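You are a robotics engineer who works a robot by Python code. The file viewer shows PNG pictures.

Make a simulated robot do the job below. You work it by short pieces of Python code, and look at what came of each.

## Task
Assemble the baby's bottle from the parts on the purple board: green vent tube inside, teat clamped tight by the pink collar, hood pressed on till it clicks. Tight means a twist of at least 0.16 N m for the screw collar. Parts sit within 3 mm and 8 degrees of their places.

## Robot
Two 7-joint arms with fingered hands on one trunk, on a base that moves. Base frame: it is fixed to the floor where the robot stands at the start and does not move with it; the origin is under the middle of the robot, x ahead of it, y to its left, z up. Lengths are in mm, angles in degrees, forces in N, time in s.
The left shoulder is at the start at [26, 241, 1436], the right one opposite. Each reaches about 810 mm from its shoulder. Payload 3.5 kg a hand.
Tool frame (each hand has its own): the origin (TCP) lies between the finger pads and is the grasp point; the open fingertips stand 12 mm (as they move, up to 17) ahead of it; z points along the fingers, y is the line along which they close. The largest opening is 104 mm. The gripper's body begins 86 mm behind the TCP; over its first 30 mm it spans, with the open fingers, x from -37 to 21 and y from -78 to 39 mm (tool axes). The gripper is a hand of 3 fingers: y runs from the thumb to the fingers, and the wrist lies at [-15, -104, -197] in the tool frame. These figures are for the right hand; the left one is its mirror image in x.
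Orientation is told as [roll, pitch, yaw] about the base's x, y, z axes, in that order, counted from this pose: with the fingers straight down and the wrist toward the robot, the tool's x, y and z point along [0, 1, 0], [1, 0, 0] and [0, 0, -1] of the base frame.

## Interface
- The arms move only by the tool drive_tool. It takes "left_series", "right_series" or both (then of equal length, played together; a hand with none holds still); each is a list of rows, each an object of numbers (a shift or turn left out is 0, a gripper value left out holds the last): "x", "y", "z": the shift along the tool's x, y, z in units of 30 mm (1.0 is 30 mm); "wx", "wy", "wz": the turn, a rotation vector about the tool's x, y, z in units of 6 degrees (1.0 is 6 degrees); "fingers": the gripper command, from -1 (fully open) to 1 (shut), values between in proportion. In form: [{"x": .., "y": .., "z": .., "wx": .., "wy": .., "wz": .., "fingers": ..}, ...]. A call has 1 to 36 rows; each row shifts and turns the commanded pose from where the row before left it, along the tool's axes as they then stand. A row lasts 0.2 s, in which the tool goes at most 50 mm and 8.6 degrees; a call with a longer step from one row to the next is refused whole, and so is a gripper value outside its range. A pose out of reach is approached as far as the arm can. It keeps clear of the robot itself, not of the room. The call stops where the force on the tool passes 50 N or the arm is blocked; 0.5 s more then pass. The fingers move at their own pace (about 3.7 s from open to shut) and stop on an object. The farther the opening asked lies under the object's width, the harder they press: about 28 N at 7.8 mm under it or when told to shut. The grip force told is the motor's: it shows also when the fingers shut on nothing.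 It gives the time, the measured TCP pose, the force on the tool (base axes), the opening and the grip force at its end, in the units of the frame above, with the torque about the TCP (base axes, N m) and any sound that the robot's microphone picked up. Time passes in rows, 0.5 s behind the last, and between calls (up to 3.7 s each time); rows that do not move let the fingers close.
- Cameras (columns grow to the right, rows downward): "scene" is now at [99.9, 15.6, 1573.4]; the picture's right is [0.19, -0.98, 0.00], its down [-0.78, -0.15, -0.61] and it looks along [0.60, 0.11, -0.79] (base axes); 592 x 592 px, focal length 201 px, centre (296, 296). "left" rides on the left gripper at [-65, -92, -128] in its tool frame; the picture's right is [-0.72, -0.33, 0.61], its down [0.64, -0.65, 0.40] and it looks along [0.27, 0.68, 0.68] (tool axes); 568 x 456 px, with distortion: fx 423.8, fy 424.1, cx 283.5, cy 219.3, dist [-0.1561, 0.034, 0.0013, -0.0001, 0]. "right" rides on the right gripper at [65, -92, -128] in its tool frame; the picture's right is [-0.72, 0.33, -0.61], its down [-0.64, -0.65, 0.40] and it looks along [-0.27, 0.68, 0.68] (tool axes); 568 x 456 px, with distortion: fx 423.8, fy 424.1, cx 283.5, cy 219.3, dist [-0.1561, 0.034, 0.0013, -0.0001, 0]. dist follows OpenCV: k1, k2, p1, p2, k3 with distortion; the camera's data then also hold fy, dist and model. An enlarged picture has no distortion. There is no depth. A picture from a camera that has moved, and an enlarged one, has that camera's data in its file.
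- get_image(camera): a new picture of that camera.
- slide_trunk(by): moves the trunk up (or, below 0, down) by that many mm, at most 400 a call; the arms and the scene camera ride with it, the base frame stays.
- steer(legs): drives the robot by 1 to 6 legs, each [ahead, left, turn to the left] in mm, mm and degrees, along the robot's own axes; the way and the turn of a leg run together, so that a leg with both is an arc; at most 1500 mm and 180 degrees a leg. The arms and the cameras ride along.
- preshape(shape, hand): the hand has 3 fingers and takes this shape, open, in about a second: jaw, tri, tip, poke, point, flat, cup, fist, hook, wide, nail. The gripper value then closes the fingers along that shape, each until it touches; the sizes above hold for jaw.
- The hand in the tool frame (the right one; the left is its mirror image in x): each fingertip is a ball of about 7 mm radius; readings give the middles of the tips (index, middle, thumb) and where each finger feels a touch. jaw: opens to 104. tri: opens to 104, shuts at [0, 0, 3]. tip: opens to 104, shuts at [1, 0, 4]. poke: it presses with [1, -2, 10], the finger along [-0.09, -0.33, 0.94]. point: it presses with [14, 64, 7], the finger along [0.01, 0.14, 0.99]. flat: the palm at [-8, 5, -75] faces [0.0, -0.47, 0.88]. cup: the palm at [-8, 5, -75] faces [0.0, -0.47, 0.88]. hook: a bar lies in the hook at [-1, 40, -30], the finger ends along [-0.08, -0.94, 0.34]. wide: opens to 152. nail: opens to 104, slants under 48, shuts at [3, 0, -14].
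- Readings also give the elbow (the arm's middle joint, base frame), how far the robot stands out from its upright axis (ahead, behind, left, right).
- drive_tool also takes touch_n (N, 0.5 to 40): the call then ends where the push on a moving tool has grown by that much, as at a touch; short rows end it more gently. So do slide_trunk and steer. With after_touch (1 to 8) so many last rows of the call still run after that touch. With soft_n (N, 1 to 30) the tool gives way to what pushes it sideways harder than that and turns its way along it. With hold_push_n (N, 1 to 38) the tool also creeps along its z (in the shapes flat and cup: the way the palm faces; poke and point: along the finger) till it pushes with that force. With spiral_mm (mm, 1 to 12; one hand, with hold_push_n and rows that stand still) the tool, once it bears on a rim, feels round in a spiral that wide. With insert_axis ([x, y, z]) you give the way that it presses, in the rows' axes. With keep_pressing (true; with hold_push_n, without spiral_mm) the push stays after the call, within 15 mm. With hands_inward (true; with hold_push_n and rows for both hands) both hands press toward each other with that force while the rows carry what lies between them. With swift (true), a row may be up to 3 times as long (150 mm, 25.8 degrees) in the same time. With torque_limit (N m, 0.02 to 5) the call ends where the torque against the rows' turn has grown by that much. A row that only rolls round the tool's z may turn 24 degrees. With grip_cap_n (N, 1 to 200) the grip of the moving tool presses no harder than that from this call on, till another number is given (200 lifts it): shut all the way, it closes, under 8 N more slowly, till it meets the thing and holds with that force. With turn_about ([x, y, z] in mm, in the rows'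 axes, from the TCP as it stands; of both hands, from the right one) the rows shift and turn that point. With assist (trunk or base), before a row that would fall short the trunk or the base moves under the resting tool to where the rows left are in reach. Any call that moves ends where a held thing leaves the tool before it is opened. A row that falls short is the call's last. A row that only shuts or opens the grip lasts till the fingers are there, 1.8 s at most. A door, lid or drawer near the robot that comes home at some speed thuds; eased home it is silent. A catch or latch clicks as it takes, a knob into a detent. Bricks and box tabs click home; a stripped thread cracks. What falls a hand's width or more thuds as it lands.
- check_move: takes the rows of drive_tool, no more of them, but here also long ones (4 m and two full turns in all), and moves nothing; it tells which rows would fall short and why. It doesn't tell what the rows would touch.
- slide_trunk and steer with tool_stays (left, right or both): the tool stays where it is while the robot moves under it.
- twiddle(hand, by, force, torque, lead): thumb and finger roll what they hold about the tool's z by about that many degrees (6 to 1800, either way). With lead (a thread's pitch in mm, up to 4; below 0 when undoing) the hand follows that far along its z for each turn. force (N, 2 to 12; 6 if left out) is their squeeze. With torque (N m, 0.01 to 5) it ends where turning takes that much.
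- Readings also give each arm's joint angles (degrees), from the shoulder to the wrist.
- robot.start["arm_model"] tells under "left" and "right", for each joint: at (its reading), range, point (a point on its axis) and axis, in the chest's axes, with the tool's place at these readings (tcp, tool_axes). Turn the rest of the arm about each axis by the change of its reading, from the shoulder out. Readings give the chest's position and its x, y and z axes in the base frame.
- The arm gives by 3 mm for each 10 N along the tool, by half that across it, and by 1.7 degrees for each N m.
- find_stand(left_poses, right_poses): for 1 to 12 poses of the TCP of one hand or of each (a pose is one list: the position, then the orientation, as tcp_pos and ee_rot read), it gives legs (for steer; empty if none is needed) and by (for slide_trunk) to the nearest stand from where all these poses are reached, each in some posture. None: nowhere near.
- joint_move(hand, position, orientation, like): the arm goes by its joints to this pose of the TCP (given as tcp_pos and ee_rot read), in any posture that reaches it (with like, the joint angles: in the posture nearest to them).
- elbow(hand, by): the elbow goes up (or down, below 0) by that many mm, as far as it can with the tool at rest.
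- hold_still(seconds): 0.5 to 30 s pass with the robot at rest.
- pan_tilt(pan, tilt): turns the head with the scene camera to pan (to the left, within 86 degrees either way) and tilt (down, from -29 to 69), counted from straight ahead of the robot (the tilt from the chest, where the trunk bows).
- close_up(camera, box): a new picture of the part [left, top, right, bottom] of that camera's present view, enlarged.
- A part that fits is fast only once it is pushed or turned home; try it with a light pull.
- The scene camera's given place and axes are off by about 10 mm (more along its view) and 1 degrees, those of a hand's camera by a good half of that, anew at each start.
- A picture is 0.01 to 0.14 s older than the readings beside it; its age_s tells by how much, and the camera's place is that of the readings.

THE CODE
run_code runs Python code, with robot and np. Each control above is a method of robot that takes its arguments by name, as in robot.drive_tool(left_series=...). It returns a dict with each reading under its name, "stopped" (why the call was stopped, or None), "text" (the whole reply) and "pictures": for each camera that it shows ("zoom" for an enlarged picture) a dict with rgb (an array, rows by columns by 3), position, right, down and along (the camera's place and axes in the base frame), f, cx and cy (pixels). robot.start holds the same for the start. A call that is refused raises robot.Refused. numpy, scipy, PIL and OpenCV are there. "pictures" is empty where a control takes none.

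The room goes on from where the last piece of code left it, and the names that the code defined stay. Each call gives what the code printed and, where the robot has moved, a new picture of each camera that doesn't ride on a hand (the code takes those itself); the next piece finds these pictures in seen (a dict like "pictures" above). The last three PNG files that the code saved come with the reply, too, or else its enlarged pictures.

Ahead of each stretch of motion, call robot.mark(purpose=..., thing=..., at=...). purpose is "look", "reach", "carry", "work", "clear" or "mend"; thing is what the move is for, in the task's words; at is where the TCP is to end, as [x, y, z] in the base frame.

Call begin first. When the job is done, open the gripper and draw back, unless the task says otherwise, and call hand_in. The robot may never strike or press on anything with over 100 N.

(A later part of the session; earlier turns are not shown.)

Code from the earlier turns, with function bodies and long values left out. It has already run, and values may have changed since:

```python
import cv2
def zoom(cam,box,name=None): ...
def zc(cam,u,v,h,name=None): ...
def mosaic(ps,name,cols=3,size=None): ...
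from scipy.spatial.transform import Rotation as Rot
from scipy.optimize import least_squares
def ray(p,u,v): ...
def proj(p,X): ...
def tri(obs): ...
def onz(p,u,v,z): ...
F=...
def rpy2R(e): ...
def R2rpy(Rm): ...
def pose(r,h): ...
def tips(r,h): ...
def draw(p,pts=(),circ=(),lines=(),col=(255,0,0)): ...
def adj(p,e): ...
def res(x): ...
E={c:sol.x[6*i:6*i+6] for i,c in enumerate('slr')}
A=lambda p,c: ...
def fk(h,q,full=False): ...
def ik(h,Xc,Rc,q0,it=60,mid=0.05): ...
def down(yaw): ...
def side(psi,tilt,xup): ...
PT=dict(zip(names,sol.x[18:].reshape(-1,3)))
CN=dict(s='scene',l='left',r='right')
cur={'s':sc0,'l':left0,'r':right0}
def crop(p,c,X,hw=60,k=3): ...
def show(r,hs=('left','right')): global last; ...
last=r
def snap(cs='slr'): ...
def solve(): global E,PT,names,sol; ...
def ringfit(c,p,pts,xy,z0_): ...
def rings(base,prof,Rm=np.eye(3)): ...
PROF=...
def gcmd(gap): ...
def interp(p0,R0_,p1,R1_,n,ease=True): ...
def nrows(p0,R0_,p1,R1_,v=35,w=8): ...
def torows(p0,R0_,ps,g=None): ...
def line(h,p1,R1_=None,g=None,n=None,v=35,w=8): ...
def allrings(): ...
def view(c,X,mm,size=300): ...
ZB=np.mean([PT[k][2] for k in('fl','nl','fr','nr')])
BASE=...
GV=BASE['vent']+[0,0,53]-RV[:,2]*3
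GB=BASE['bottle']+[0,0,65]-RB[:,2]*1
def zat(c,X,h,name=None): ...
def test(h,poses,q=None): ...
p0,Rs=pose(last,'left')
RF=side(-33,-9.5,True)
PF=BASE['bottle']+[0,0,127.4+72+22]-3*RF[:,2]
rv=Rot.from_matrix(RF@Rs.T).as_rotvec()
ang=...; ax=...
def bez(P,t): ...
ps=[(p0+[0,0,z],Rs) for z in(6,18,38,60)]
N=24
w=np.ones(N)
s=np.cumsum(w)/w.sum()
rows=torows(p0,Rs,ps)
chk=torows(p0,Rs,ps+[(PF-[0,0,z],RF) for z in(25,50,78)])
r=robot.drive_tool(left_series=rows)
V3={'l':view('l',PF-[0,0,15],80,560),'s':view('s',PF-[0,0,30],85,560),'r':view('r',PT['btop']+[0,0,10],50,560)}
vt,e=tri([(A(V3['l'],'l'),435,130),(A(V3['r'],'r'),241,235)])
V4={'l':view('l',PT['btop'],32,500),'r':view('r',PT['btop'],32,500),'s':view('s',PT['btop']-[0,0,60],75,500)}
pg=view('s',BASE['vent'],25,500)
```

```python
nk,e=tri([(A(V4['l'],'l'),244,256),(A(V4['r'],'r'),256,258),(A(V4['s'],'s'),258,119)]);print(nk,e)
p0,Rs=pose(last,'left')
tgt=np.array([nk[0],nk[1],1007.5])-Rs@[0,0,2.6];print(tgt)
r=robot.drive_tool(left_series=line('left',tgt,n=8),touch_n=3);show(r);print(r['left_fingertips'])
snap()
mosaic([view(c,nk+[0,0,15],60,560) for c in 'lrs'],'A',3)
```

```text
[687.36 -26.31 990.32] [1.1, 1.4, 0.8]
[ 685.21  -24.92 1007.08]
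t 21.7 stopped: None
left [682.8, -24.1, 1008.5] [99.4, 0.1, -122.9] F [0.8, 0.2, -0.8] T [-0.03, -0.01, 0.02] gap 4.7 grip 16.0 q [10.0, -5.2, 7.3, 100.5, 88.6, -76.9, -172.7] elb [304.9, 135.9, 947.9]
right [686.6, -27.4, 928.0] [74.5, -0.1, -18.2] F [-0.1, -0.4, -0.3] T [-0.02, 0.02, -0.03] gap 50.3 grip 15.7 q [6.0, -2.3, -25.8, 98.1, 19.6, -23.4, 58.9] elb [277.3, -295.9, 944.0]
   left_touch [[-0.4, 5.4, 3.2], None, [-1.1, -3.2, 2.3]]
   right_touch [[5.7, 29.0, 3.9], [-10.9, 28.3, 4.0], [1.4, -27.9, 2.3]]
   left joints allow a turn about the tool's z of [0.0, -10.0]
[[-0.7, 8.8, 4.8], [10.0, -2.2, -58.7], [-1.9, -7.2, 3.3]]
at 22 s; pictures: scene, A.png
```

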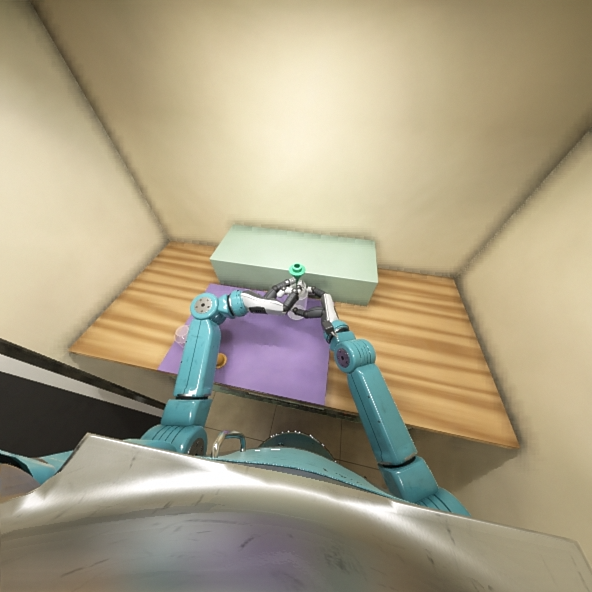

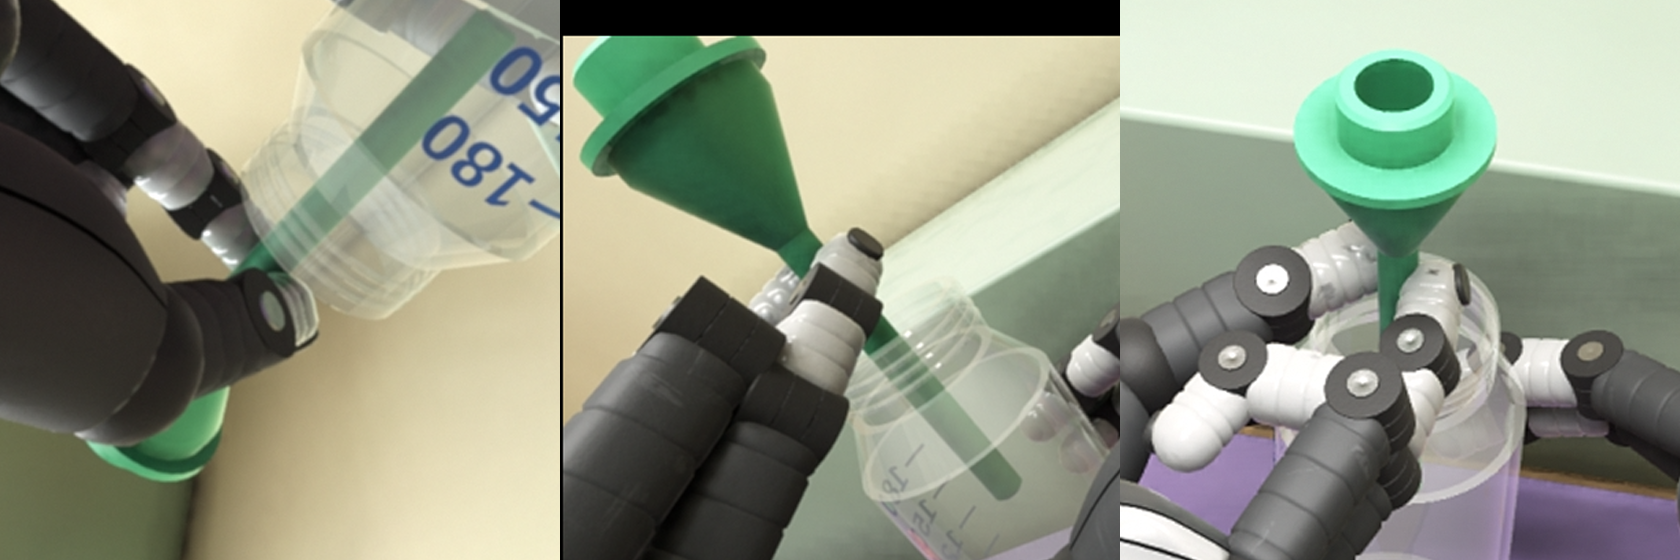

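```python
v=view('s',nk+[0,0,15],60,560);top=onz(A(v,'s'),274,85,1061.5);print(top)
p0,Rs=pose(last,'left')
d=np.clip(nk-top,-2.5,2.5);d[2]=-1
rows=torows(p0,Rs,[(p0+d,Rs)])+[{'fingers':gcmd(g)} for g in(14,20,26,32,38,44,50,58)]
r=robot.drive_tool(left_series=rows);show(r);print(r['left_fingertips'])
snap()
V5={c:view(c,nk+[0,0,0],50,560) for c in 'lrs'}
mosaic(list(V5.values()),'A',3)
```

```text
[ 687.88  -24.42 1061.5 ]
t 25.9 stopped: None
left [682.7, -25.9, 1007.2] [99.4, 0.1, -122.9] F [0.2, 1.7, -0.2] T [-0.01, 0.01, -0.01] gap 57.1 grip 0.0 q [9.6, -2.8, 4.9, 100.3, 90.6, -74.1, -173.0] elb [298.6, 141.5, 949.2]
right [686.5, -27.3, 928.1] [74.5, 0.0, -18.3] F [-0.7, 0.8, 0.6] T [0.02, 0.05, 0.03] gap 50.1 grip 15.9 q [6.0, -2.4, -25.8, 97.9, 19.6, -23.3, 58.9] elb [274.2, -299.0, 946.8]
   left_mean force [-0.03, -0.06, -0.04]
   right_mean force [-0.68, 0.08, 0.58]
   right_touch [[6.4, 28.8, 2.8], [-11.1, 28.7, 4.9], [0.2, -28.1, 2.0]]
   left joints allow a turn about the tool's z of [0.0, -20.0]
[[0.5, 36.6, 3.9], [9.8, -4.2, -47.8], [0.5, -37.0, 2.5]]
at 26 s; pictures: scene, A.png
```

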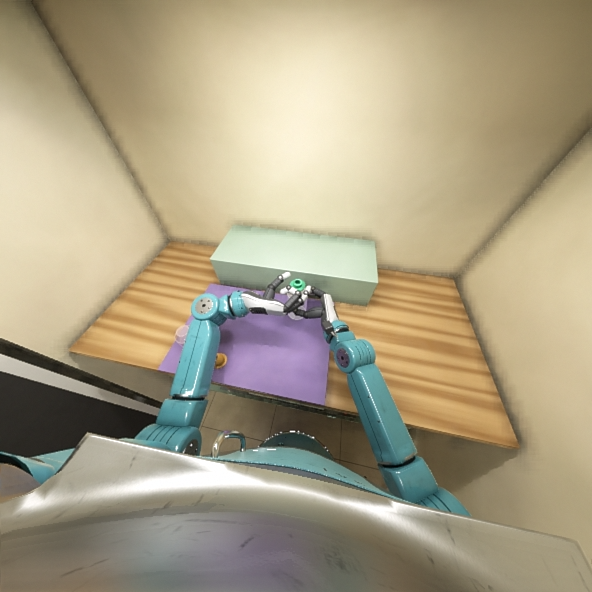

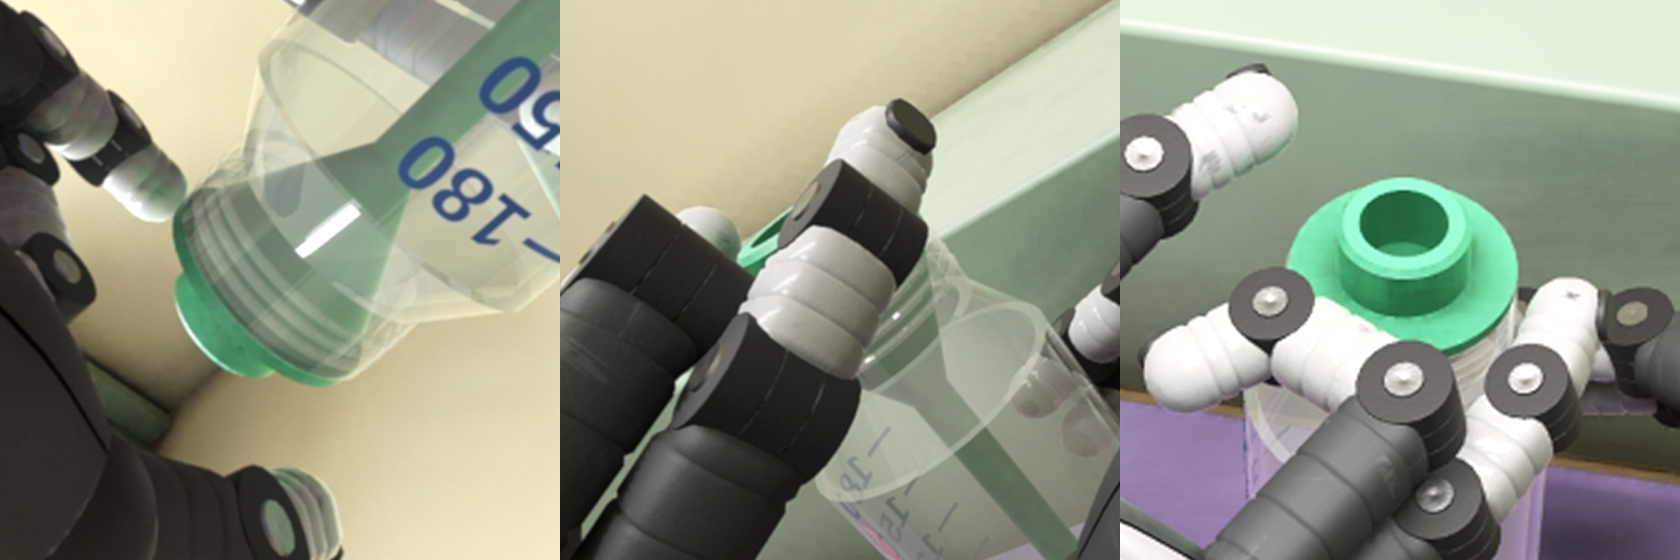

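```python
def curve(h,ctrl,R1_,n,rs=0.0,re=1.0):
    p0,Rs=pose(last,h);P=[p0]+[np.array(c,float) for c in ctrl]
    tt=np.linspace(0,1,400);pts=np.array([bez(P,t) for t in tt]);al=np.r_[0,np.cumsum(np.linalg.norm(np.diff(pts,axis=0),axis=1))]
    w=np.ones(n);w[0]=w[-1]=.4
    if n>8:w[1]=w[-2]=.8
    s=np.cumsum(w)/w.sum();rv=Rot.from_matrix(Rs.T@R1_).as_rotvec()
    return [(bez(P,np.interp(t*al[-1],al,tt)),Rs@Rot.from_rotvec(rv*np.clip((t-rs)/(re-rs),0,1)).as_matrix()) for t in s]
RT=down(-50);GT=BASE['teat']+[0,0,41]
p0,Rs=pose(last,'left')
ps=curve('left',[p0+[-10,5,110],GT+[30,-10,200],GT+[0,0,35]],RT,20,0.08,0.9)
rows=torows(p0,Rs,ps,[None]*5+[gcmd(30)]*15)
print(robot.check_move(left_series=torows(p0,Rs,ps+[(GT,RT)]))['text'])
test('left',[(str(i),p,Rm) for i,(p,Rm) in enumerate(ps+[(GT,RT)])])
```

```text
left hand would fall short: row 9, 10, 11, 12 (row 9: joint 4 at its end (1 is at the shoulder); short by 18.0 mm and 7.0 degrees; another posture of the arm reaches the last pose; with assist the robot looks for a place from which the rows are in reach)
left fingertips at the last pose, as now bent (base frame): [[524.0, 129.0, 901.0], [505.0, 166.0, 952.0], [477.0, 185.0, 902.0]]
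0      [  10.   -2.    4.  102.   91.  -73. -172.] 0.0 0.0 tcp [ 682.  -25. 1015.] elbow [298. 152. 951.] wrist [573. 169. 998.] cam [635. 115. 930.]
1      [   9.    0.    3.  105.   92.  -72. -168.] 0.0 0.0 tcp [ 678.  -22. 1030.] elbow [297. 159. 951.] wrist [ 569.  173. 1013.] cam [631. 118. 945.]
2      [   7.    3.    2.  112.   89.  -67. -157.] 0.0 0.0 tcp [ 671.  -15. 1047.] elbow [287. 173. 950.] wrist [ 552.  175. 1039.] cam [610. 123. 966.]
3      [   5.    6.    0.  120.   84.  -62. -142.] 0.0 0.0 tcp [ 661.   -4. 1060.] elbow [276. 190. 950.] wrist [ 531.  178. 1066.] cam [583. 129. 987.]
4      [   4.   10.   -0.  128.   78.  -59. -126.] 0.0 0.0 tcp [ 649.    9. 1070.] elbow [268. 211. 952.] wrist [ 510.  183. 1090.] cam [ 555.  136. 1006.]
5      [   2.   14.    0.  134.   72.  -58. -111.] 0.0 0.0 tcp [ 636.   23. 1075.] elbow [262. 231. 956.] wrist [ 490.  188. 1112.] cam [ 527.  143. 1023.]
6      [  2.  17.   1. 139.  67. -59. -96.] 0.0 0.0 tcp [ 623.   37. 1078.] elbow [257. 249. 961.] wrist [ 472.  194. 1131.] cam [ 501.  150. 1039.]
7      [  1.  21.   3. 144.  63. -62. -82.] 0.0 0.0 tcp [ 610.   52. 1078.] elbow [255. 266. 967.] wrist [ 457.  200. 1148.] cam [ 477.  156. 1053.]
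8      [  0.  24.   5. 144.  60. -65. -70.] 21.3 3.2 tcp [ 596.   66. 1075.] elbow [253. 283. 974.] wrist [ 455.  210. 1153.] cam [ 456.  162. 1066.]
9      [ -0.  27.   7. 144.  59. -68. -60.] 37.9 5.9 tcp [ 583.   80. 1070.] elbow [250. 299. 982.] wrist [ 454.  222. 1157.] cam [ 437.  168. 1078.]
10     [ -1.  31.   9. 144.  59. -72. -50.] 47.5 7.7 tcp [ 571.   94. 1063.] elbow [248. 315. 991.] wrist [ 453.  232. 1162.] cam [ 421.  172. 1088.]
11     [ -2.  34.  10. 144.  60. -75. -42.] 50.8 8.6 tcp [ 558.  106. 1054.] elbow [ 245.  329. 1000.] wrist [ 451.  241. 1168.] cam [ 408.  176. 1096.]
12     [ -2.  36.  12. 144.  61. -78. -34.] 48.6 8.6 tcp [ 547.  118. 1042.] elbow [ 244.  342. 1009.] wrist [ 451.  247. 1172.] cam [ 399.  178. 1102.]
13     [ -3.  39.  12. 144.  62. -80. -28.] 42.2 7.8 tcp [ 536.  128. 1029.] elbow [ 243.  352. 1018.] wrist [ 450.  250. 1175.] cam [ 393.  180. 1106.]
14     [ -3.  41.  11. 144.  63. -82. -22.] 32.5 6.2 tcp [ 527.  137. 1014.] elbow [ 243.  361. 1025.] wrist [ 451.  250. 1176.] cam [ 391.  181. 1108.]
15     [ -3.  43.  10. 144.  63. -84. -16.] 20.0 3.9 tcp [518. 144. 998.] elbow [ 244.  368. 1031.] wrist [ 451.  248. 1175.] cam [ 393.  181. 1107.]
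16     [ -3.  45.   8. 144.  64. -85. -12.] 5.1 1.0 tcp [511. 150. 980.] elbow [ 246.  372. 1036.] wrist [ 453.  243. 1173.] cam [ 398.  181. 1103.]
17     [ -6.  45.   7. 143.  63. -83. -12.] 0.0 0.0 tcp [506. 154. 962.] elbow [ 234.  374. 1038.] wrist [ 450.  243. 1159.] cam [ 397.  182. 1090.]
18     [-10.  45.   7. 143.  61. -80. -14.] 0.0 0.0 tcp [502. 156. 946.] elbow [ 221.  375. 1040.] wrist [ 446.  245. 1144.] cam [ 393.  184. 1074.]
19     [-11.  46.   6. 142.  60. -77. -15.] 0.0 0.0 tcp [500. 156. 939.] elbow [ 216.  377. 1043.] wrist [ 445.  246. 1136.] cam [ 392.  185. 1067.]
20     [-15.  44.   3. 138.  57. -72. -19.] 0.0 0.0 tcp [500. 156. 904.] elbow [ 202.  370. 1038.] wrist [ 445.  246. 1101.] cam [ 392.  185. 1032.]
at 26 s; pictures: scene
```

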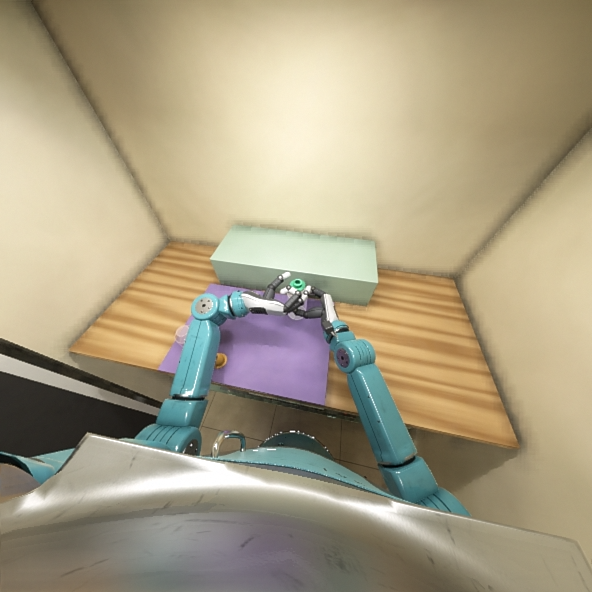

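```python
RT=down(-75)
ps=curve('left',[p0+[-5,5,85],GT+[120,-30,130],GT+[10,0,80],GT+[0,0,35]],RT,20,0.08,0.85)
rows=torows(p0,Rs,ps,[None]*5+[gcmd(30)]*15)
print(max(np.linalg.norm([r_['wx'],r_['wy'],r_['wz']])*6 for r_ in rows))
print(robot.check_move(left_series=torows(p0,Rs,ps+[(GT,RT)]))['text'])
test('left',[(str(i),p,Rm) for i,(p,Rm) in enumerate(ps+[(GT,RT)])])
```

```text
7.592322478460606
every row is in reach
left fingertips at the last pose, as now bent (base frame): [[510.0, 122.0, 901.0], [509.0, 163.0, 952.0], [491.0, 193.0, 902.0]]
0      [  10.   -2.    4.  101.   91.  -73. -172.] 0.0 0.0 tcp [ 682.  -25. 1014.] elbow [298. 151. 951.] wrist [573. 170. 997.] cam [635. 115. 929.]
1      [  10.   -0.    4.  104.   92.  -72. -169.] 0.0 0.0 tcp [ 680.  -21. 1027.] elbow [298. 159. 951.] wrist [ 571.  174. 1010.] cam [633. 120. 942.]
2      [   8.    3.    2.  110.   89.  -69. -158.] 0.0 0.0 tcp [ 674.  -10. 1039.] elbow [291. 177. 951.] wrist [ 558.  182. 1035.] cam [615. 130. 961.]
3      [   7.    8.    1.  117.   86.  -65. -144.] 0.0 0.0 tcp [ 666.    5. 1045.] elbow [285. 200. 952.] wrist [ 543.  191. 1060.] cam [592. 143. 978.]
4      [   6.   13.    1.  122.   82.  -63. -131.] 0.0 0.0 tcp [ 657.   20. 1047.] elbow [280. 224. 956.] wrist [ 529.  200. 1081.] cam [570. 155. 993.]
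5      [   5.   17.    1.  127.   79.  -63. -118.] 0.0 0.0 tcp [ 648.   34. 1047.] elbow [277. 248. 962.] wrist [ 517.  208. 1099.] cam [ 549.  167. 1006.]
6      [   5.   22.    1.  130.   76.  -63. -105.] 0.0 0.0 tcp [ 638.   48. 1044.] elbow [276. 270. 970.] wrist [ 508.  215. 1116.] cam [ 529.  177. 1019.]
7      [  5.  26.   2. 133.  74. -65. -94.] 0.0 0.0 tcp [ 628.   62. 1040.] elbow [276. 291. 979.] wrist [ 500.  222. 1131.] cam [ 511.  186. 1031.]
8      [  6.  30.   2. 135.  73. -67. -83.] 0.0 0.0 tcp [ 617.   75. 1035.] elbow [278. 310. 990.] wrist [ 495.  227. 1145.] cam [ 495.  194. 1044.]
9      [  6.  34.   2. 136.  72. -69. -74.] 0.0 0.0 tcp [ 606.   87. 1029.] elbow [ 281.  327. 1001.] wrist [ 493.  232. 1157.] cam [ 481.  201. 1055.]
10     [  7.  38.   2. 136.  73. -72. -66.] 0.0 0.0 tcp [ 594.   99. 1023.] elbow [ 284.  343. 1012.] wrist [ 492.  236. 1166.] cam [ 470.  206. 1067.]
11     [  8.  41.   2. 136.  74. -75. -58.] 0.0 0.0 tcp [ 583.  109. 1016.] elbow [ 287.  356. 1024.] wrist [ 493.  240. 1174.] cam [ 460.  210. 1077.]
12     [  9.  44.   1. 136.  76. -77. -51.] 0.0 0.0 tcp [ 571.  119. 1008.] elbow [ 290.  367. 1035.] wrist [ 496.  243. 1179.] cam [ 452.  214. 1086.]
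13     [ 10.  47.  -0. 135.  77. -80. -45.] 0.0 0.0 tcp [ 558.  128. 1000.] elbow [ 293.  376. 1045.] wrist [ 500.  246. 1181.] cam [ 447.  216. 1094.]
14     [ 11.  49.  -2. 134.  79. -82. -39.] 0.0 0.0 tcp [546. 137. 990.] elbow [ 296.  383. 1053.] wrist [ 506.  249. 1180.] cam [ 443.  218. 1099.]
15     [ 12.  50.  -4. 132.  81. -85. -35.] 0.0 0.0 tcp [534. 144. 981.] elbow [ 298.  388. 1060.] wrist [ 512.  251. 1176.] cam [ 441.  219. 1103.]
16     [  9.  52.  -4. 132.  81. -84. -34.] 0.0 0.0 tcp [521. 150. 970.] elbow [ 289.  393. 1064.] wrist [ 509.  255. 1167.] cam [ 435.  222. 1098.]
17     [  3.  53.  -2. 133.  81. -81. -36.] 0.0 0.0 tcp [510. 154. 957.] elbow [ 271.  398. 1067.] wrist [ 497.  259. 1154.] cam [ 423.  226. 1085.]
18     [ -0.  53.  -1. 133.  80. -79. -37.] 0.0 0.0 tcp [503. 156. 945.] elbow [ 259.  400. 1068.] wrist [ 490.  261. 1142.] cam [ 416.  228. 1073.]
19     [ -2.  54.  -1. 133.  79. -78. -38.] 0.0 0.0 tcp [500. 156. 939.] elbow [ 255.  401. 1069.] wrist [ 488.  261. 1136.] cam [ 414.  228. 1067.]
20     [ -4.  52.  -4. 129.  76. -74. -42.] 0.0 0.0 tcp [500. 156. 904.] elbow [ 245.  394. 1060.] wrist [ 488.  261. 1101.] cam [ 414.  228. 1032.]
at 26 s; pictures: scene
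```

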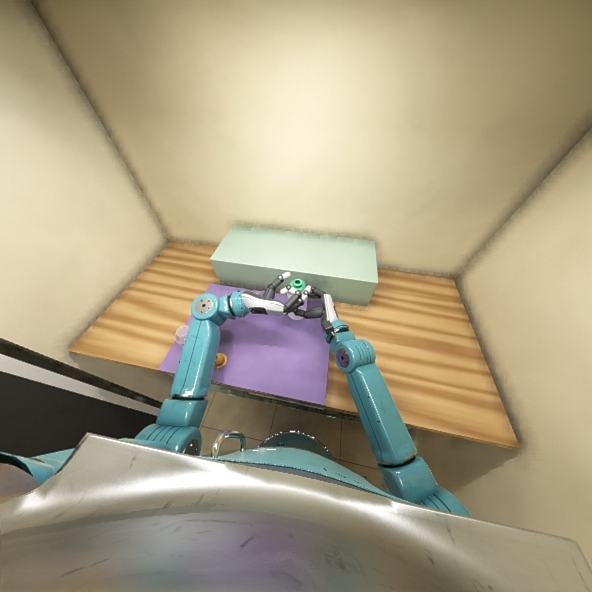

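```python
robot.mark(purpose='reach',thing='teat',at=[float(x) for x in GT])
r=robot.drive_tool(left_series=rows);show(r);print(GT,r['left_fingertips'])
snap()
lst=[('l','teat',PT['teat']-[0,0,5],35),('s','teat',PT['teat'],45),('s','neck',nk+[0,0,5],30),('r','neck',nk,35)]
V6={(c,n):view(c,X,mm,500) for c,n,X,mm in lst}
BB=np.array([nk[0],nk[1],ZB])
PROF['asm']=PROF['bottle']+[(20.5,130),(11.5,142)]
mosaic([draw(A(V6[c,n],c),lines=rings(BASE['teat'],PROF['teat'])+rings(BB,PROF['asm'])) for c,n,X,mm in lst],'A',2)
```

```text
t 30.3 stopped: None
left [500.8, 156.8, 941.2] [-0.1, 0.1, -75.2] F [0.3, -0.2, -1.0] T [0.0, -0.01, -0.02] gap 27.8 grip 0.1 q [-0.6, 41.7, 5.1, 133.0, 75.6, -91.2, -40.5] elb [254.2, 361.3, 1024.3]
right [686.7, -27.4, 928.0] [74.6, -0.1, -18.2] F [-0.3, 0.0, 0.1] T [-0.02, 0.0, 0.02] gap 49.9 grip 15.9 q [6.0, -2.3, -25.9, 98.0, 19.6, -23.3, 58.9] elb [275.6, -300.8, 948.2]
   right_touch [[6.6, 28.7, 3.1], [-11.8, 29.8, 5.1], [0.3, -27.4, 2.2]]
   left joints allow a turn about the tool's z of [210.0, -30.0]
[500.49 156.17 903.6 ] [[-0.5, 21.5, 3.9], [9.8, -4.2, -47.8], [-0.3, -22.4, 2.9]]
at 30 s; pictures: scene, A.png
```

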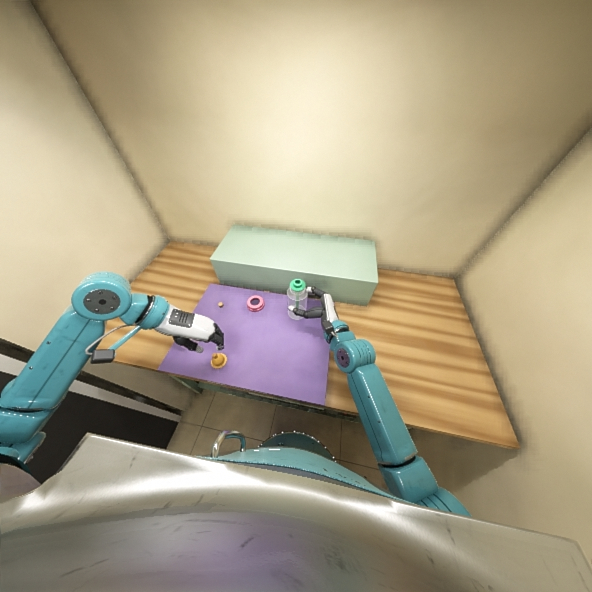

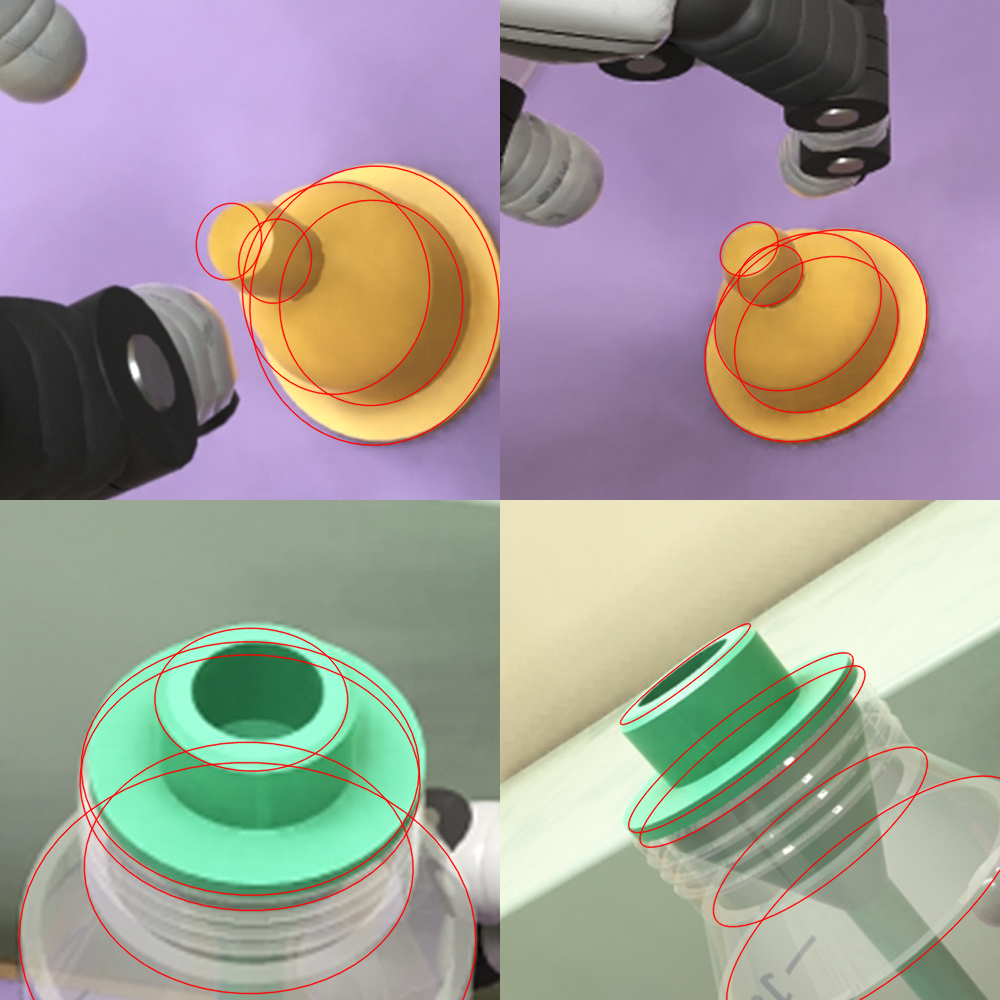

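```python
F['teat'].append(('l',V6['l','teat'],241,241));F['teatb'].append(('l',V6['l','teat'],381,300))
F['boss']=[('s',V6['s','neck'],258,191),('r',V6['r','neck'],187,175)]
import io,contextlib
with contextlib.redirect_stdout(io.StringIO()): solve()
print(E,PT['teat'],PT['boss'],PT['col'],PT['hood'])
BASE.update({n:np.array([*PT[k][:2],ZB]) for n,k in dict(collar='col',teat='teat',hood='hood').items()})
GT=BASE['teat']+[0,0,40]+RT@[0.4,0,0]
r=robot.drive_tool(left_series=line('left',GT,RT,n=5));show(r,['left']);print(GT)
snap('ls')
mosaic([draw(A(view(c,PT['teat'],35,500),c),[pose(last,'left')[0]]) for c in 'ls'],'A',2)
```

```text
{'s': array([ 9.11, -8.38, -3.46,  0.63,  1.11,  0.99]), 'l': array([-2.19, -6.5 ,  6.44, -0.11, -0.18, -0.61]), 'r': array([ 4.31,  2.96, -9.02, -0.33, -0.36,  0.21])} [500.03 156.49 904.9 ] [ 688.21  -26.47 1004.33] [695.55 110.7  880.43] [546.22 261.83 914.73]
t 31.7 stopped: None
left [501.0, 156.5, 901.0] [-0.1, 0.1, -74.8] F [-0.8, -0.4, -0.3] T [-0.01, 0.0, 0.0] gap 27.8 grip 0.0 q [-4.8, 39.8, 2.9, 129.3, 71.2, -86.5, -46.0] elb [239.4, 352.3, 1016.0]
   right_touch [[6.4, 29.0, 3.0], [-10.7, 28.6, 4.4], [1.0, -28.2, 2.4]]
   left joints allow a turn about the tool's z of [220.0, -40.0]
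[500.42 156.6  902.6 ]
at 32 s; pictures: scene, A.png
```

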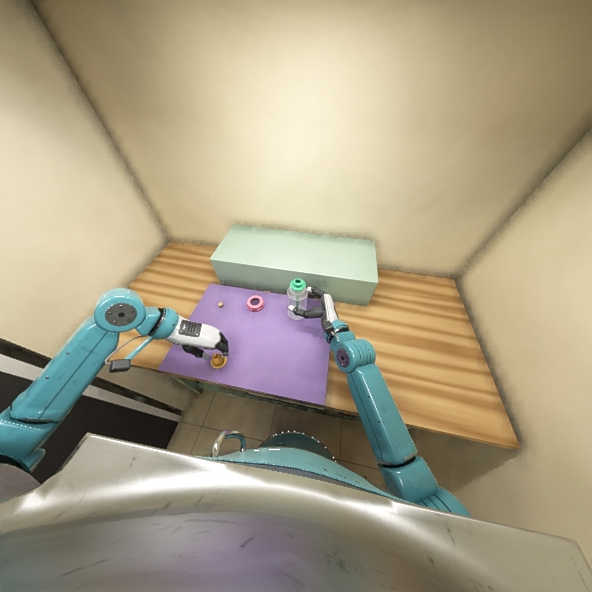

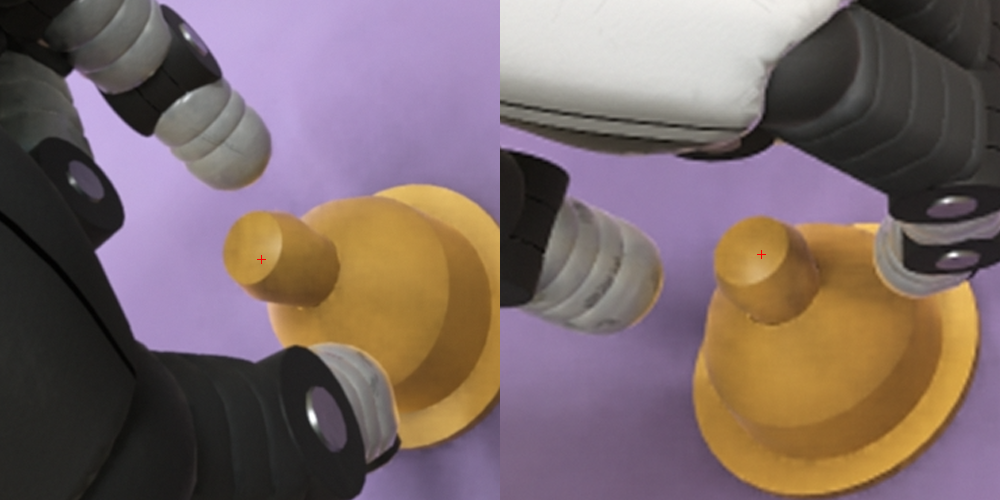

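```python
p0,Rs=pose(last,'left')
r=robot.drive_tool(left_series=torows(p0,Rs,[(p0+[-.5,0,1],Rs)],1)+[{'fingers':1}],grip_cap_n=10);show(r,['left']);print(r['left_fingertips'])
snap('ls')
mosaic([draw(A(view(c,PT['teat']-[0,0,20],40,500),c),lines=rings(BASE['teat'],PROF['teat'])) for c in 'ls'],'A',2)
p0,Rs=pose(last,'left');teat_in=Rs.T@(BASE['teat']-p0);print(teat_in)
AX=np.array([*PT['boss'][:2],0.]);ZF=PT['boss'][2]-11.8
RP=down(-55);PP_=AX+[0,0,PT['boss'][2]+10]-RP@teat_in
ps=curve('left',[p0+[0,0,90],p0+[70,-50,170],PP_+[-40,40,45],PP_],RP,16,0.4,1)
rows=torows(p0,Rs,ps)
print(robot.check_move(left_series=torows(p0,Rs,ps+[(PP_-[0,0,22],RP)]))['text']);print(np.round([p for p,_ in ps]))
```

```text
t 32.5 stopped: None
left [501.4, 156.5, 903.6] [-0.1, 0.1, -74.8] F [-0.3, 0.0, -0.2] T [-0.03, 0.01, 0.02] gap 8.8 grip 0.0 q [-4.7, 39.9, 3.0, 129.4, 71.2, -86.6, -45.9] elb [234.8, 353.6, 1015.3]
   left_touch [[-0.5, 5.7, 4.0], None, [0.8, -6.4, 3.7]]
   right_touch [[6.3, 29.1, 2.7], [-10.4, 28.6, 4.7], [1.0, -28.3, 1.9]]
   left joints allow a turn about the tool's z of [220.0, -40.0]
[[-0.4, 12.9, 3.8], [9.8, -4.2, -47.8], [-0.3, -13.1, 2.0]]
[-1.25 -0.28 41.01]
every row is in reach
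left fingertips at the last pose, as now bent (base frame): [[694.0, -36.0, 1028.0], [693.0, -17.0, 1079.0], [680.0, -15.0, 1029.0]]
[[ 502.  156.  913.]
 [ 504.  154.  933.]
 [ 510.  150.  956.]
 [ 519.  142.  978.]
 [ 530.  133.  998.]
 [ 543.  122. 1016.]
 [ 557.  109. 1032.]
 [ 572.   95. 1045.]
 [ 588.   79. 1056.]
 [ 604.   63. 1065.]
 [ 621.   46. 1072.]
 [ 638.   28. 1075.]
 [ 655.   10. 1074.]
 [ 671.   -7. 1069.]
 [ 684.  -20. 1061.]
 [ 689.  -26. 1055.]]
at 32 s; pictures: scene, A.png
```

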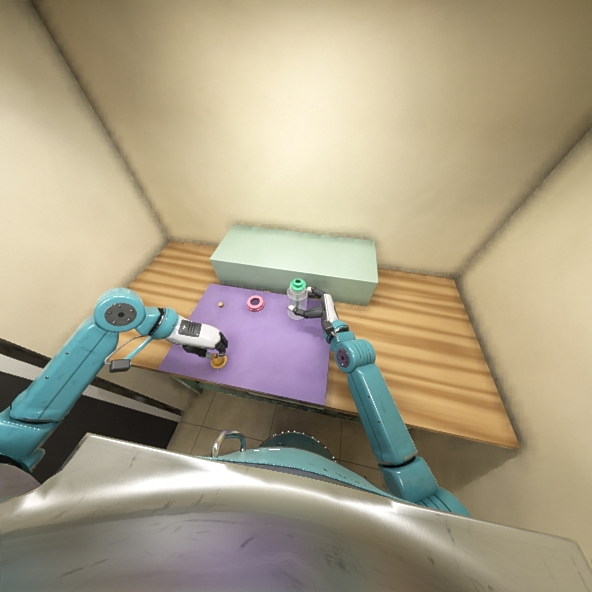

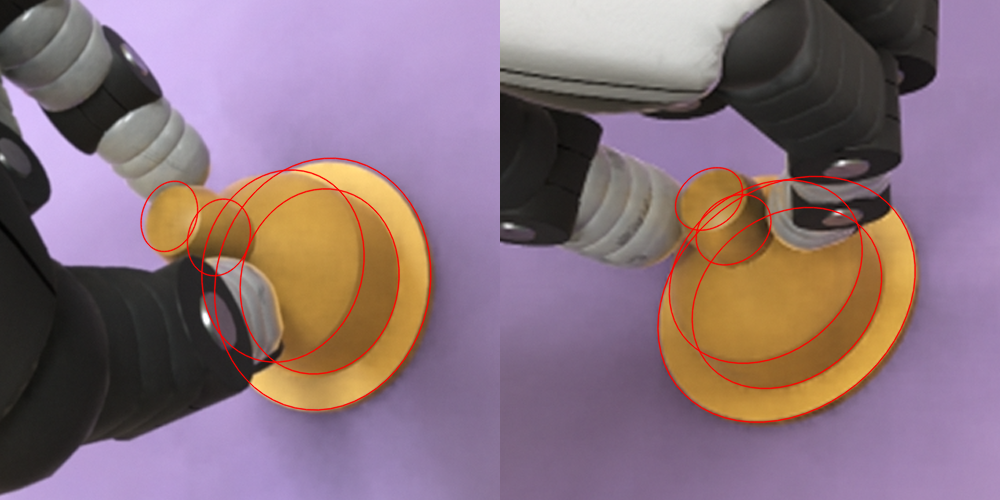

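```python
r=robot.get_image(camera='left');print(r.keys())
if 'left_gripper_force' not in r: r=robot.hold_still(seconds=0.5)
show(r,['left']);print(r['left_fingertips'])
snap('ls')
mosaic([draw(A(view(c,PT['teat']-[0,0,20],40,500),c),lines=rings(BASE['teat'],PROF['teat'])) for c in 'ls'],'A',2)
```

```text
dict_keys(['stopped', 'text', 'taken', 'pictures'])
t 33.0 stopped: None
left [501.5, 156.5, 903.6] [-0.1, 0.1, -74.8] F [0.4, 0.5, 0.5] T [0.01, -0.01, -0.01] gap 7.2 grip 10.1 q [-4.7, 39.9, 2.9, 129.4, 71.2, -86.6, -45.9] elb [234.8, 353.6, 1015.3]
   left_mean force [0.27, -0.03, 0.13]
   left_touch [[-1.2, 6.2, 3.6], None, [-0.2, -6.7, 2.0]]
   right_mean force [0.32, -0.51, 0.35]
   right_touch [[6.7, 29.1, 3.0], [-10.9, 29.7, 5.8], [0.9, -28.1, 1.8]]
[[-0.7, 11.3, 3.9], [9.3, -3.8, -49.3], [-0.1, -10.9, 2.9]]
at 33 s; pictures: scene, A.png
```

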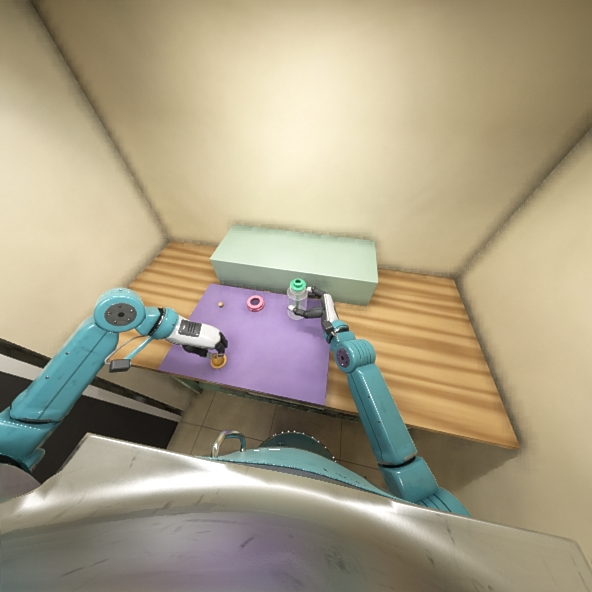

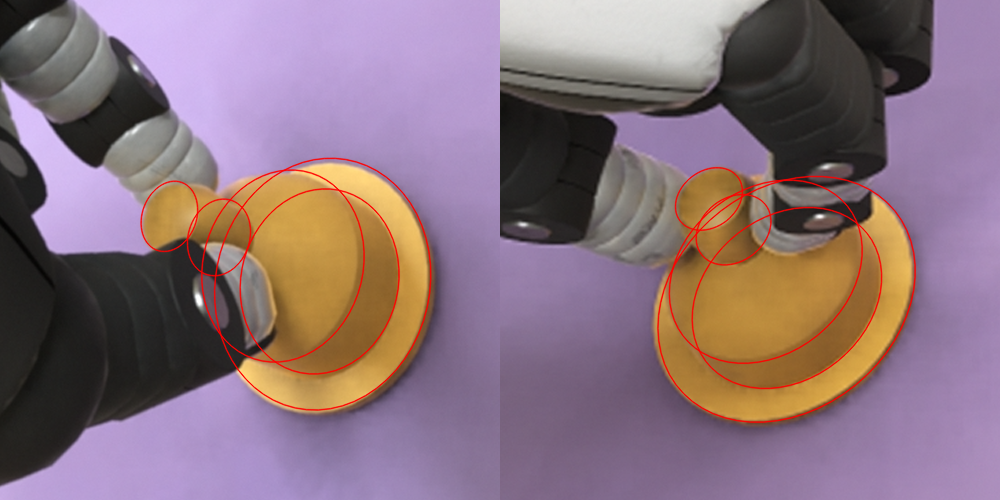

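```python
robot.mark(purpose='carry',thing='teat',at=[float(x) for x in PP_-[0,0,22]])
r=robot.drive_tool(left_series=rows);show(r);print(PP_)
snap()
p0,Rs=pose(last,'left');tb=p0+Rs@teat_in
V7={c:view(c,tb+[0,0,3],45,560) for c in 'lrs'}
mosaic([draw(A(V7[c],c),lines=rings(tb,PROF['teat'][:2]+PROF['teat'][-1:])+rings(AX,[(20.5,ZF)])) for c in 'lrs'],'A',3)
```

```text
t 36.7 stopped: None
left [685.9, -26.6, 1055.9] [-0.1, -0.1, -55.1] F [1.0, -0.2, 0.4] T [0.02, 0.01, -0.02] gap 7.1 grip 10.4 q [57.2, 19.1, -36.6, 104.5, 55.4, -92.6, 0.2] elb [492.4, 239.5, 1085.3]
right [686.5, -27.4, 928.0] [74.6, 0.0, -18.2] F [-0.9, -0.5, 0.6] T [-0.02, 0.0, -0.02] gap 49.8 grip 16.3 q [6.0, -2.3, -25.8, 98.0, 19.6, -23.3, 58.9] elb [274.0, -299.9, 948.8]
   left_touch [[-1.0, 5.8, 3.3], None, [-0.7, -6.2, 1.9]]
   right_touch [[6.3, 28.7, 2.4], [-11.2, 28.5, 4.7], [-0.1, -27.6, 1.5]]
   left joints allow a turn about the tool's z of [120.0, -180.0]
[ 689.4   -25.98 1055.34]
at 37 s; pictures: scene, A.png
```

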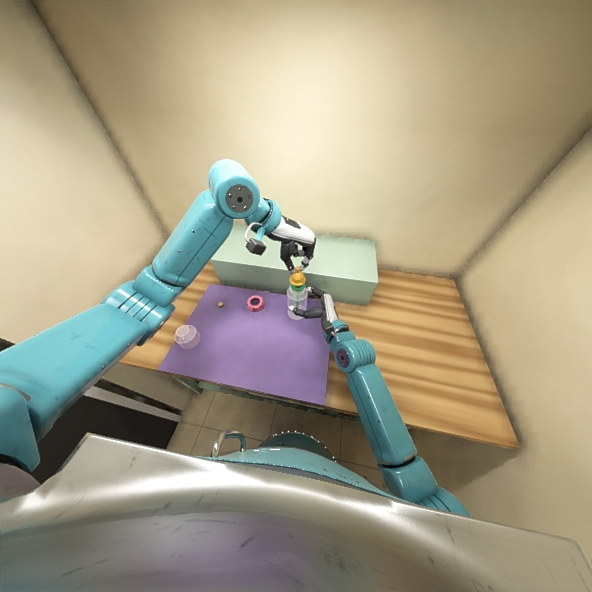

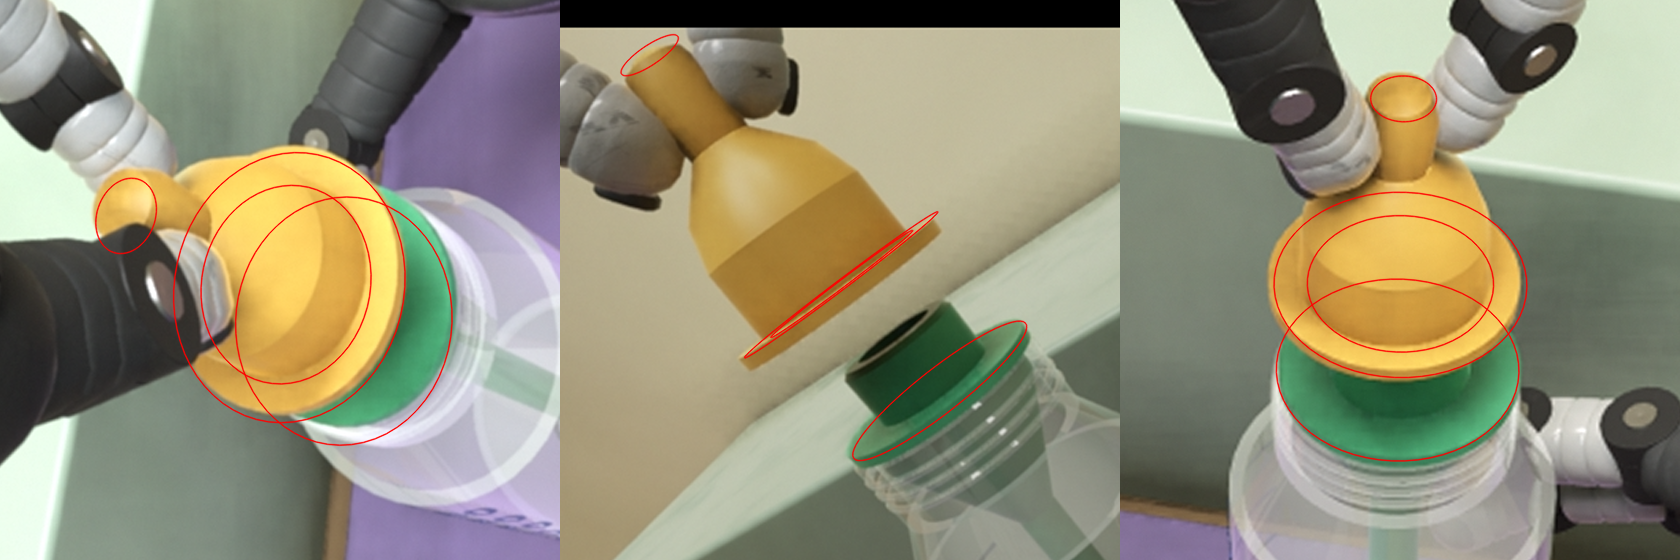

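```python
def circfit(obs,r,X0,free_tilt=False):
    t=np.linspace(0,2*np.pi,1441)
    def f(x):
        Rm=Rot.from_rotvec([x[3],x[4],0]).as_matrix() if free_tilt else np.eye(3)
        C=x[:3]+np.stack([r*np.cos(t),r*np.sin(t),0*t],1)@Rm.T;out=[]
        for p,pts in obs:
            U=proj(p,C);s=((x[:3]-p['position'])@p['along'])/p['f']
            out+=[cv2.pointPolygonTest(U.astype(np.float32),(float(u),float(v)),True)*s for u,v in pts]
        return out
    s=least_squares(f,np.r_[X0,[0,0]] if free_tilt else X0,diff_step=1e-4)
    return s.x,np.abs(s.fun).max().round(2)
a=tri([(A(V7['s'],'s'),275,280),(A(V7['r'],'r'),277,287.5)]);b=tri([(A(V7['s'],'s'),278,369),(A(V7['r'],'r'),378.5,390)])
tt_=tri([(A(V7['s'],'s'),280,96),(A(V7['r'],'r'),93,63)])
print(a,b,tt_,b[0]-a[0])
al=onz(A(V7['l'],'l'),290,281,a[0][2]);bl=onz(A(V7['l'],'l'),347,304,b[0][2]);print(al,bl,bl-al)
```

```text
(array([ 684.81,  -26.06, 1017.33]), [0.3, 0.3]) (array([687.86, -26.47, 992.32]), [0.2, 0.2]) (array([ 685.65,  -26.38, 1057.51]), [0.2, 0.2]) [  3.05  -0.41 -25.01]
[ 683.24  -27.21 1017.33] [686.61 -28.44 992.32] [  3.37  -1.23 -25.01]
at 37 s; pictures: none, as the robot has not moved
```

```python
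def rel(h,ds,g=None):
    p0,Rs=pose(last,h);return torows(p0,Rs,[(p0+np.array(d,float),Rs) for d in ds],g)
dx,dy=3.1,-0.6
r=robot.drive_tool(left_series=rel('left',[(dx*.7,dy*.7,-2),(dx,dy,-5)]+[(dx,dy,-z) for z in(8,11,14,17,19.5,21.5,23)]),touch_n=3);show(r)
snap()
tb=AX+[0,0,ZF]
V8={c:view(c,tb+[0,0,15],45,560) for c in 'lrs'}
mosaic([draw(A(V8[c],c),lines=rings(tb,PROF['teat'][:1]+PROF['teat'][-1:])) for c in 'lrs'],'A',3)
```

```text
t 38.7 stopped: None
left [690.1, -25.5, 1034.0] [0.1, -0.3, -54.9] F [-1.1, 0.3, 2.4] T [-0.01, 0.0, 0.03] gap 6.8 grip 10.6 q [54.9, 19.6, -37.5, 103.5, 53.8, -89.5, -1.7] elb [484.4, 242.7, 1076.1]
right [686.7, -27.5, 927.9] [74.6, 0.0, -18.2] F [1.4, 0.0, -0.7] T [-0.01, 0.0, -0.02] gap 49.8 grip 16.4 q [6.0, -2.3, -25.8, 97.9, 19.6, -23.3, 58.9] elb [276.9, -298.1, 946.4]
   left_touch [[-0.8, 6.5, 4.0], None, [-0.8, -6.2, 2.4]]
   right_touch [[6.4, 28.5, 3.0], [-10.9, 29.2, 5.0], [0.3, -28.3, 1.7]]
   left joints allow a turn about the tool's z of [110.0, -180.0]
at 39 s; pictures: scene, A.png
```

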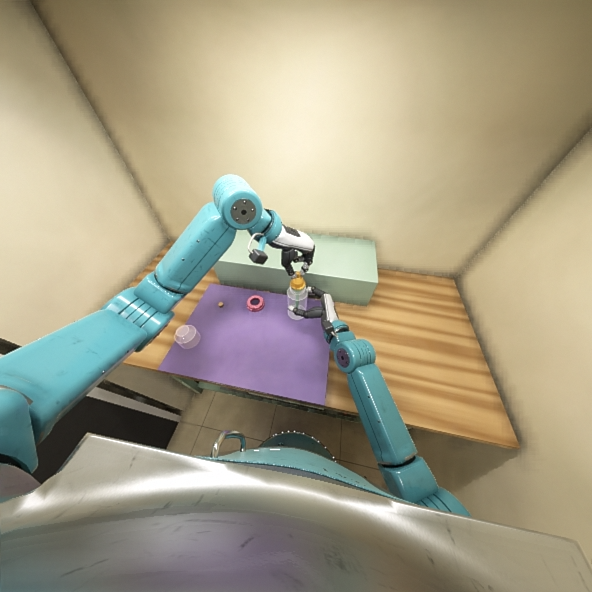

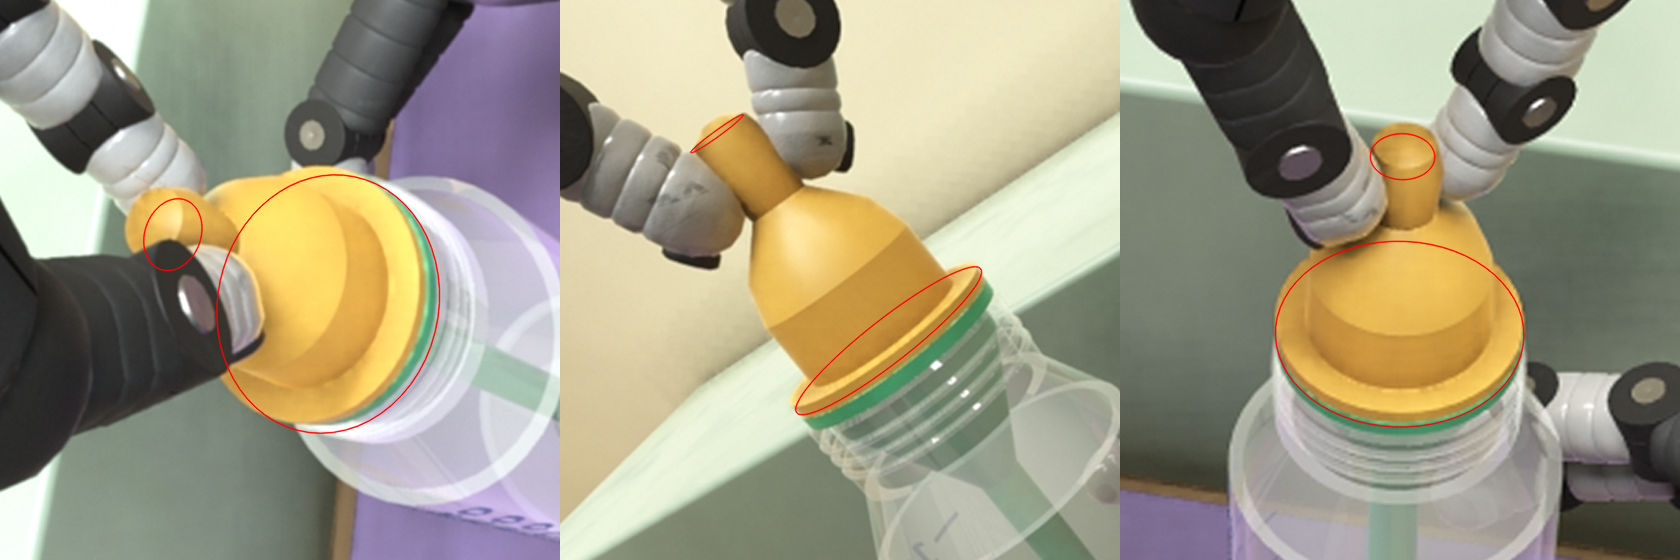

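```python
p0,Rs=pose(last,'left')
RC=down(-35);GC=BASE['collar']+[0,0,13]-RC@[1.5,0,0]
robot.mark(purpose='clear',thing='teat',at=[float(x) for x in p0+[0,0,30]])
r=robot.drive_tool(left_series=[{'fingers':gcmd(30)}]);show(r,['left'])
p0,Rs=pose(last,'left')
ps=curve('left',[p0+[0,0,60],p0+[0,110,70],GC+[0,10,150],GC+[0,0,35]],RC,12,0.3,1)
print(np.round([p for p,_ in ps]))
rows=torows(p0,Rs,ps,[None]+[gcmd(80)]*11)
print(robot.check_move(left_series=rows)['text'])
robot.mark(purpose='reach',thing='pink collar',at=[float(x) for x in GC])
```

```text
t 40.3 stopped: None
left [690.4, -26.0, 1031.5] [0.1, -0.3, -54.9] F [0.9, 0.2, 0.2] T [-0.02, -0.02, 0.03] gap 27.3 grip 0.0 q [54.8, 19.6, -37.6, 103.5, 53.7, -89.5, -1.7] elb [484.4, 242.7, 1076.1]
   left_mean force [-0.16, 0.19, 0.99]
   right_mean force [0.39, -0.17, -0.03]
   right_touch [[6.1, 29.0, 3.0], [-11.6, 28.6, 4.6], [-0.2, -28.5, 2.2]]
   left joints allow a turn about the tool's z of [110.0, -180.0]
[[ 690.  -25. 1042.]
 [ 690.  -13. 1060.]
 [ 691.   10. 1072.]
 [ 691.   37. 1073.]
 [ 692.   62. 1063.]
 [ 693.   82. 1045.]
 [ 693.   96. 1022.]
 [ 694.  105.  996.]
 [ 694.  109.  970.]
 [ 695.  111.  943.]
 [ 695.  110.  921.]
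 [ 695.  109.  911.]]
every row is in reach
left fingertips at the last pose, as now bent (base frame): [[714.0, 96.0, 907.0], [696.0, 120.0, 960.0], [676.0, 123.0, 908.0]]
at 40 s; pictures: scene
```

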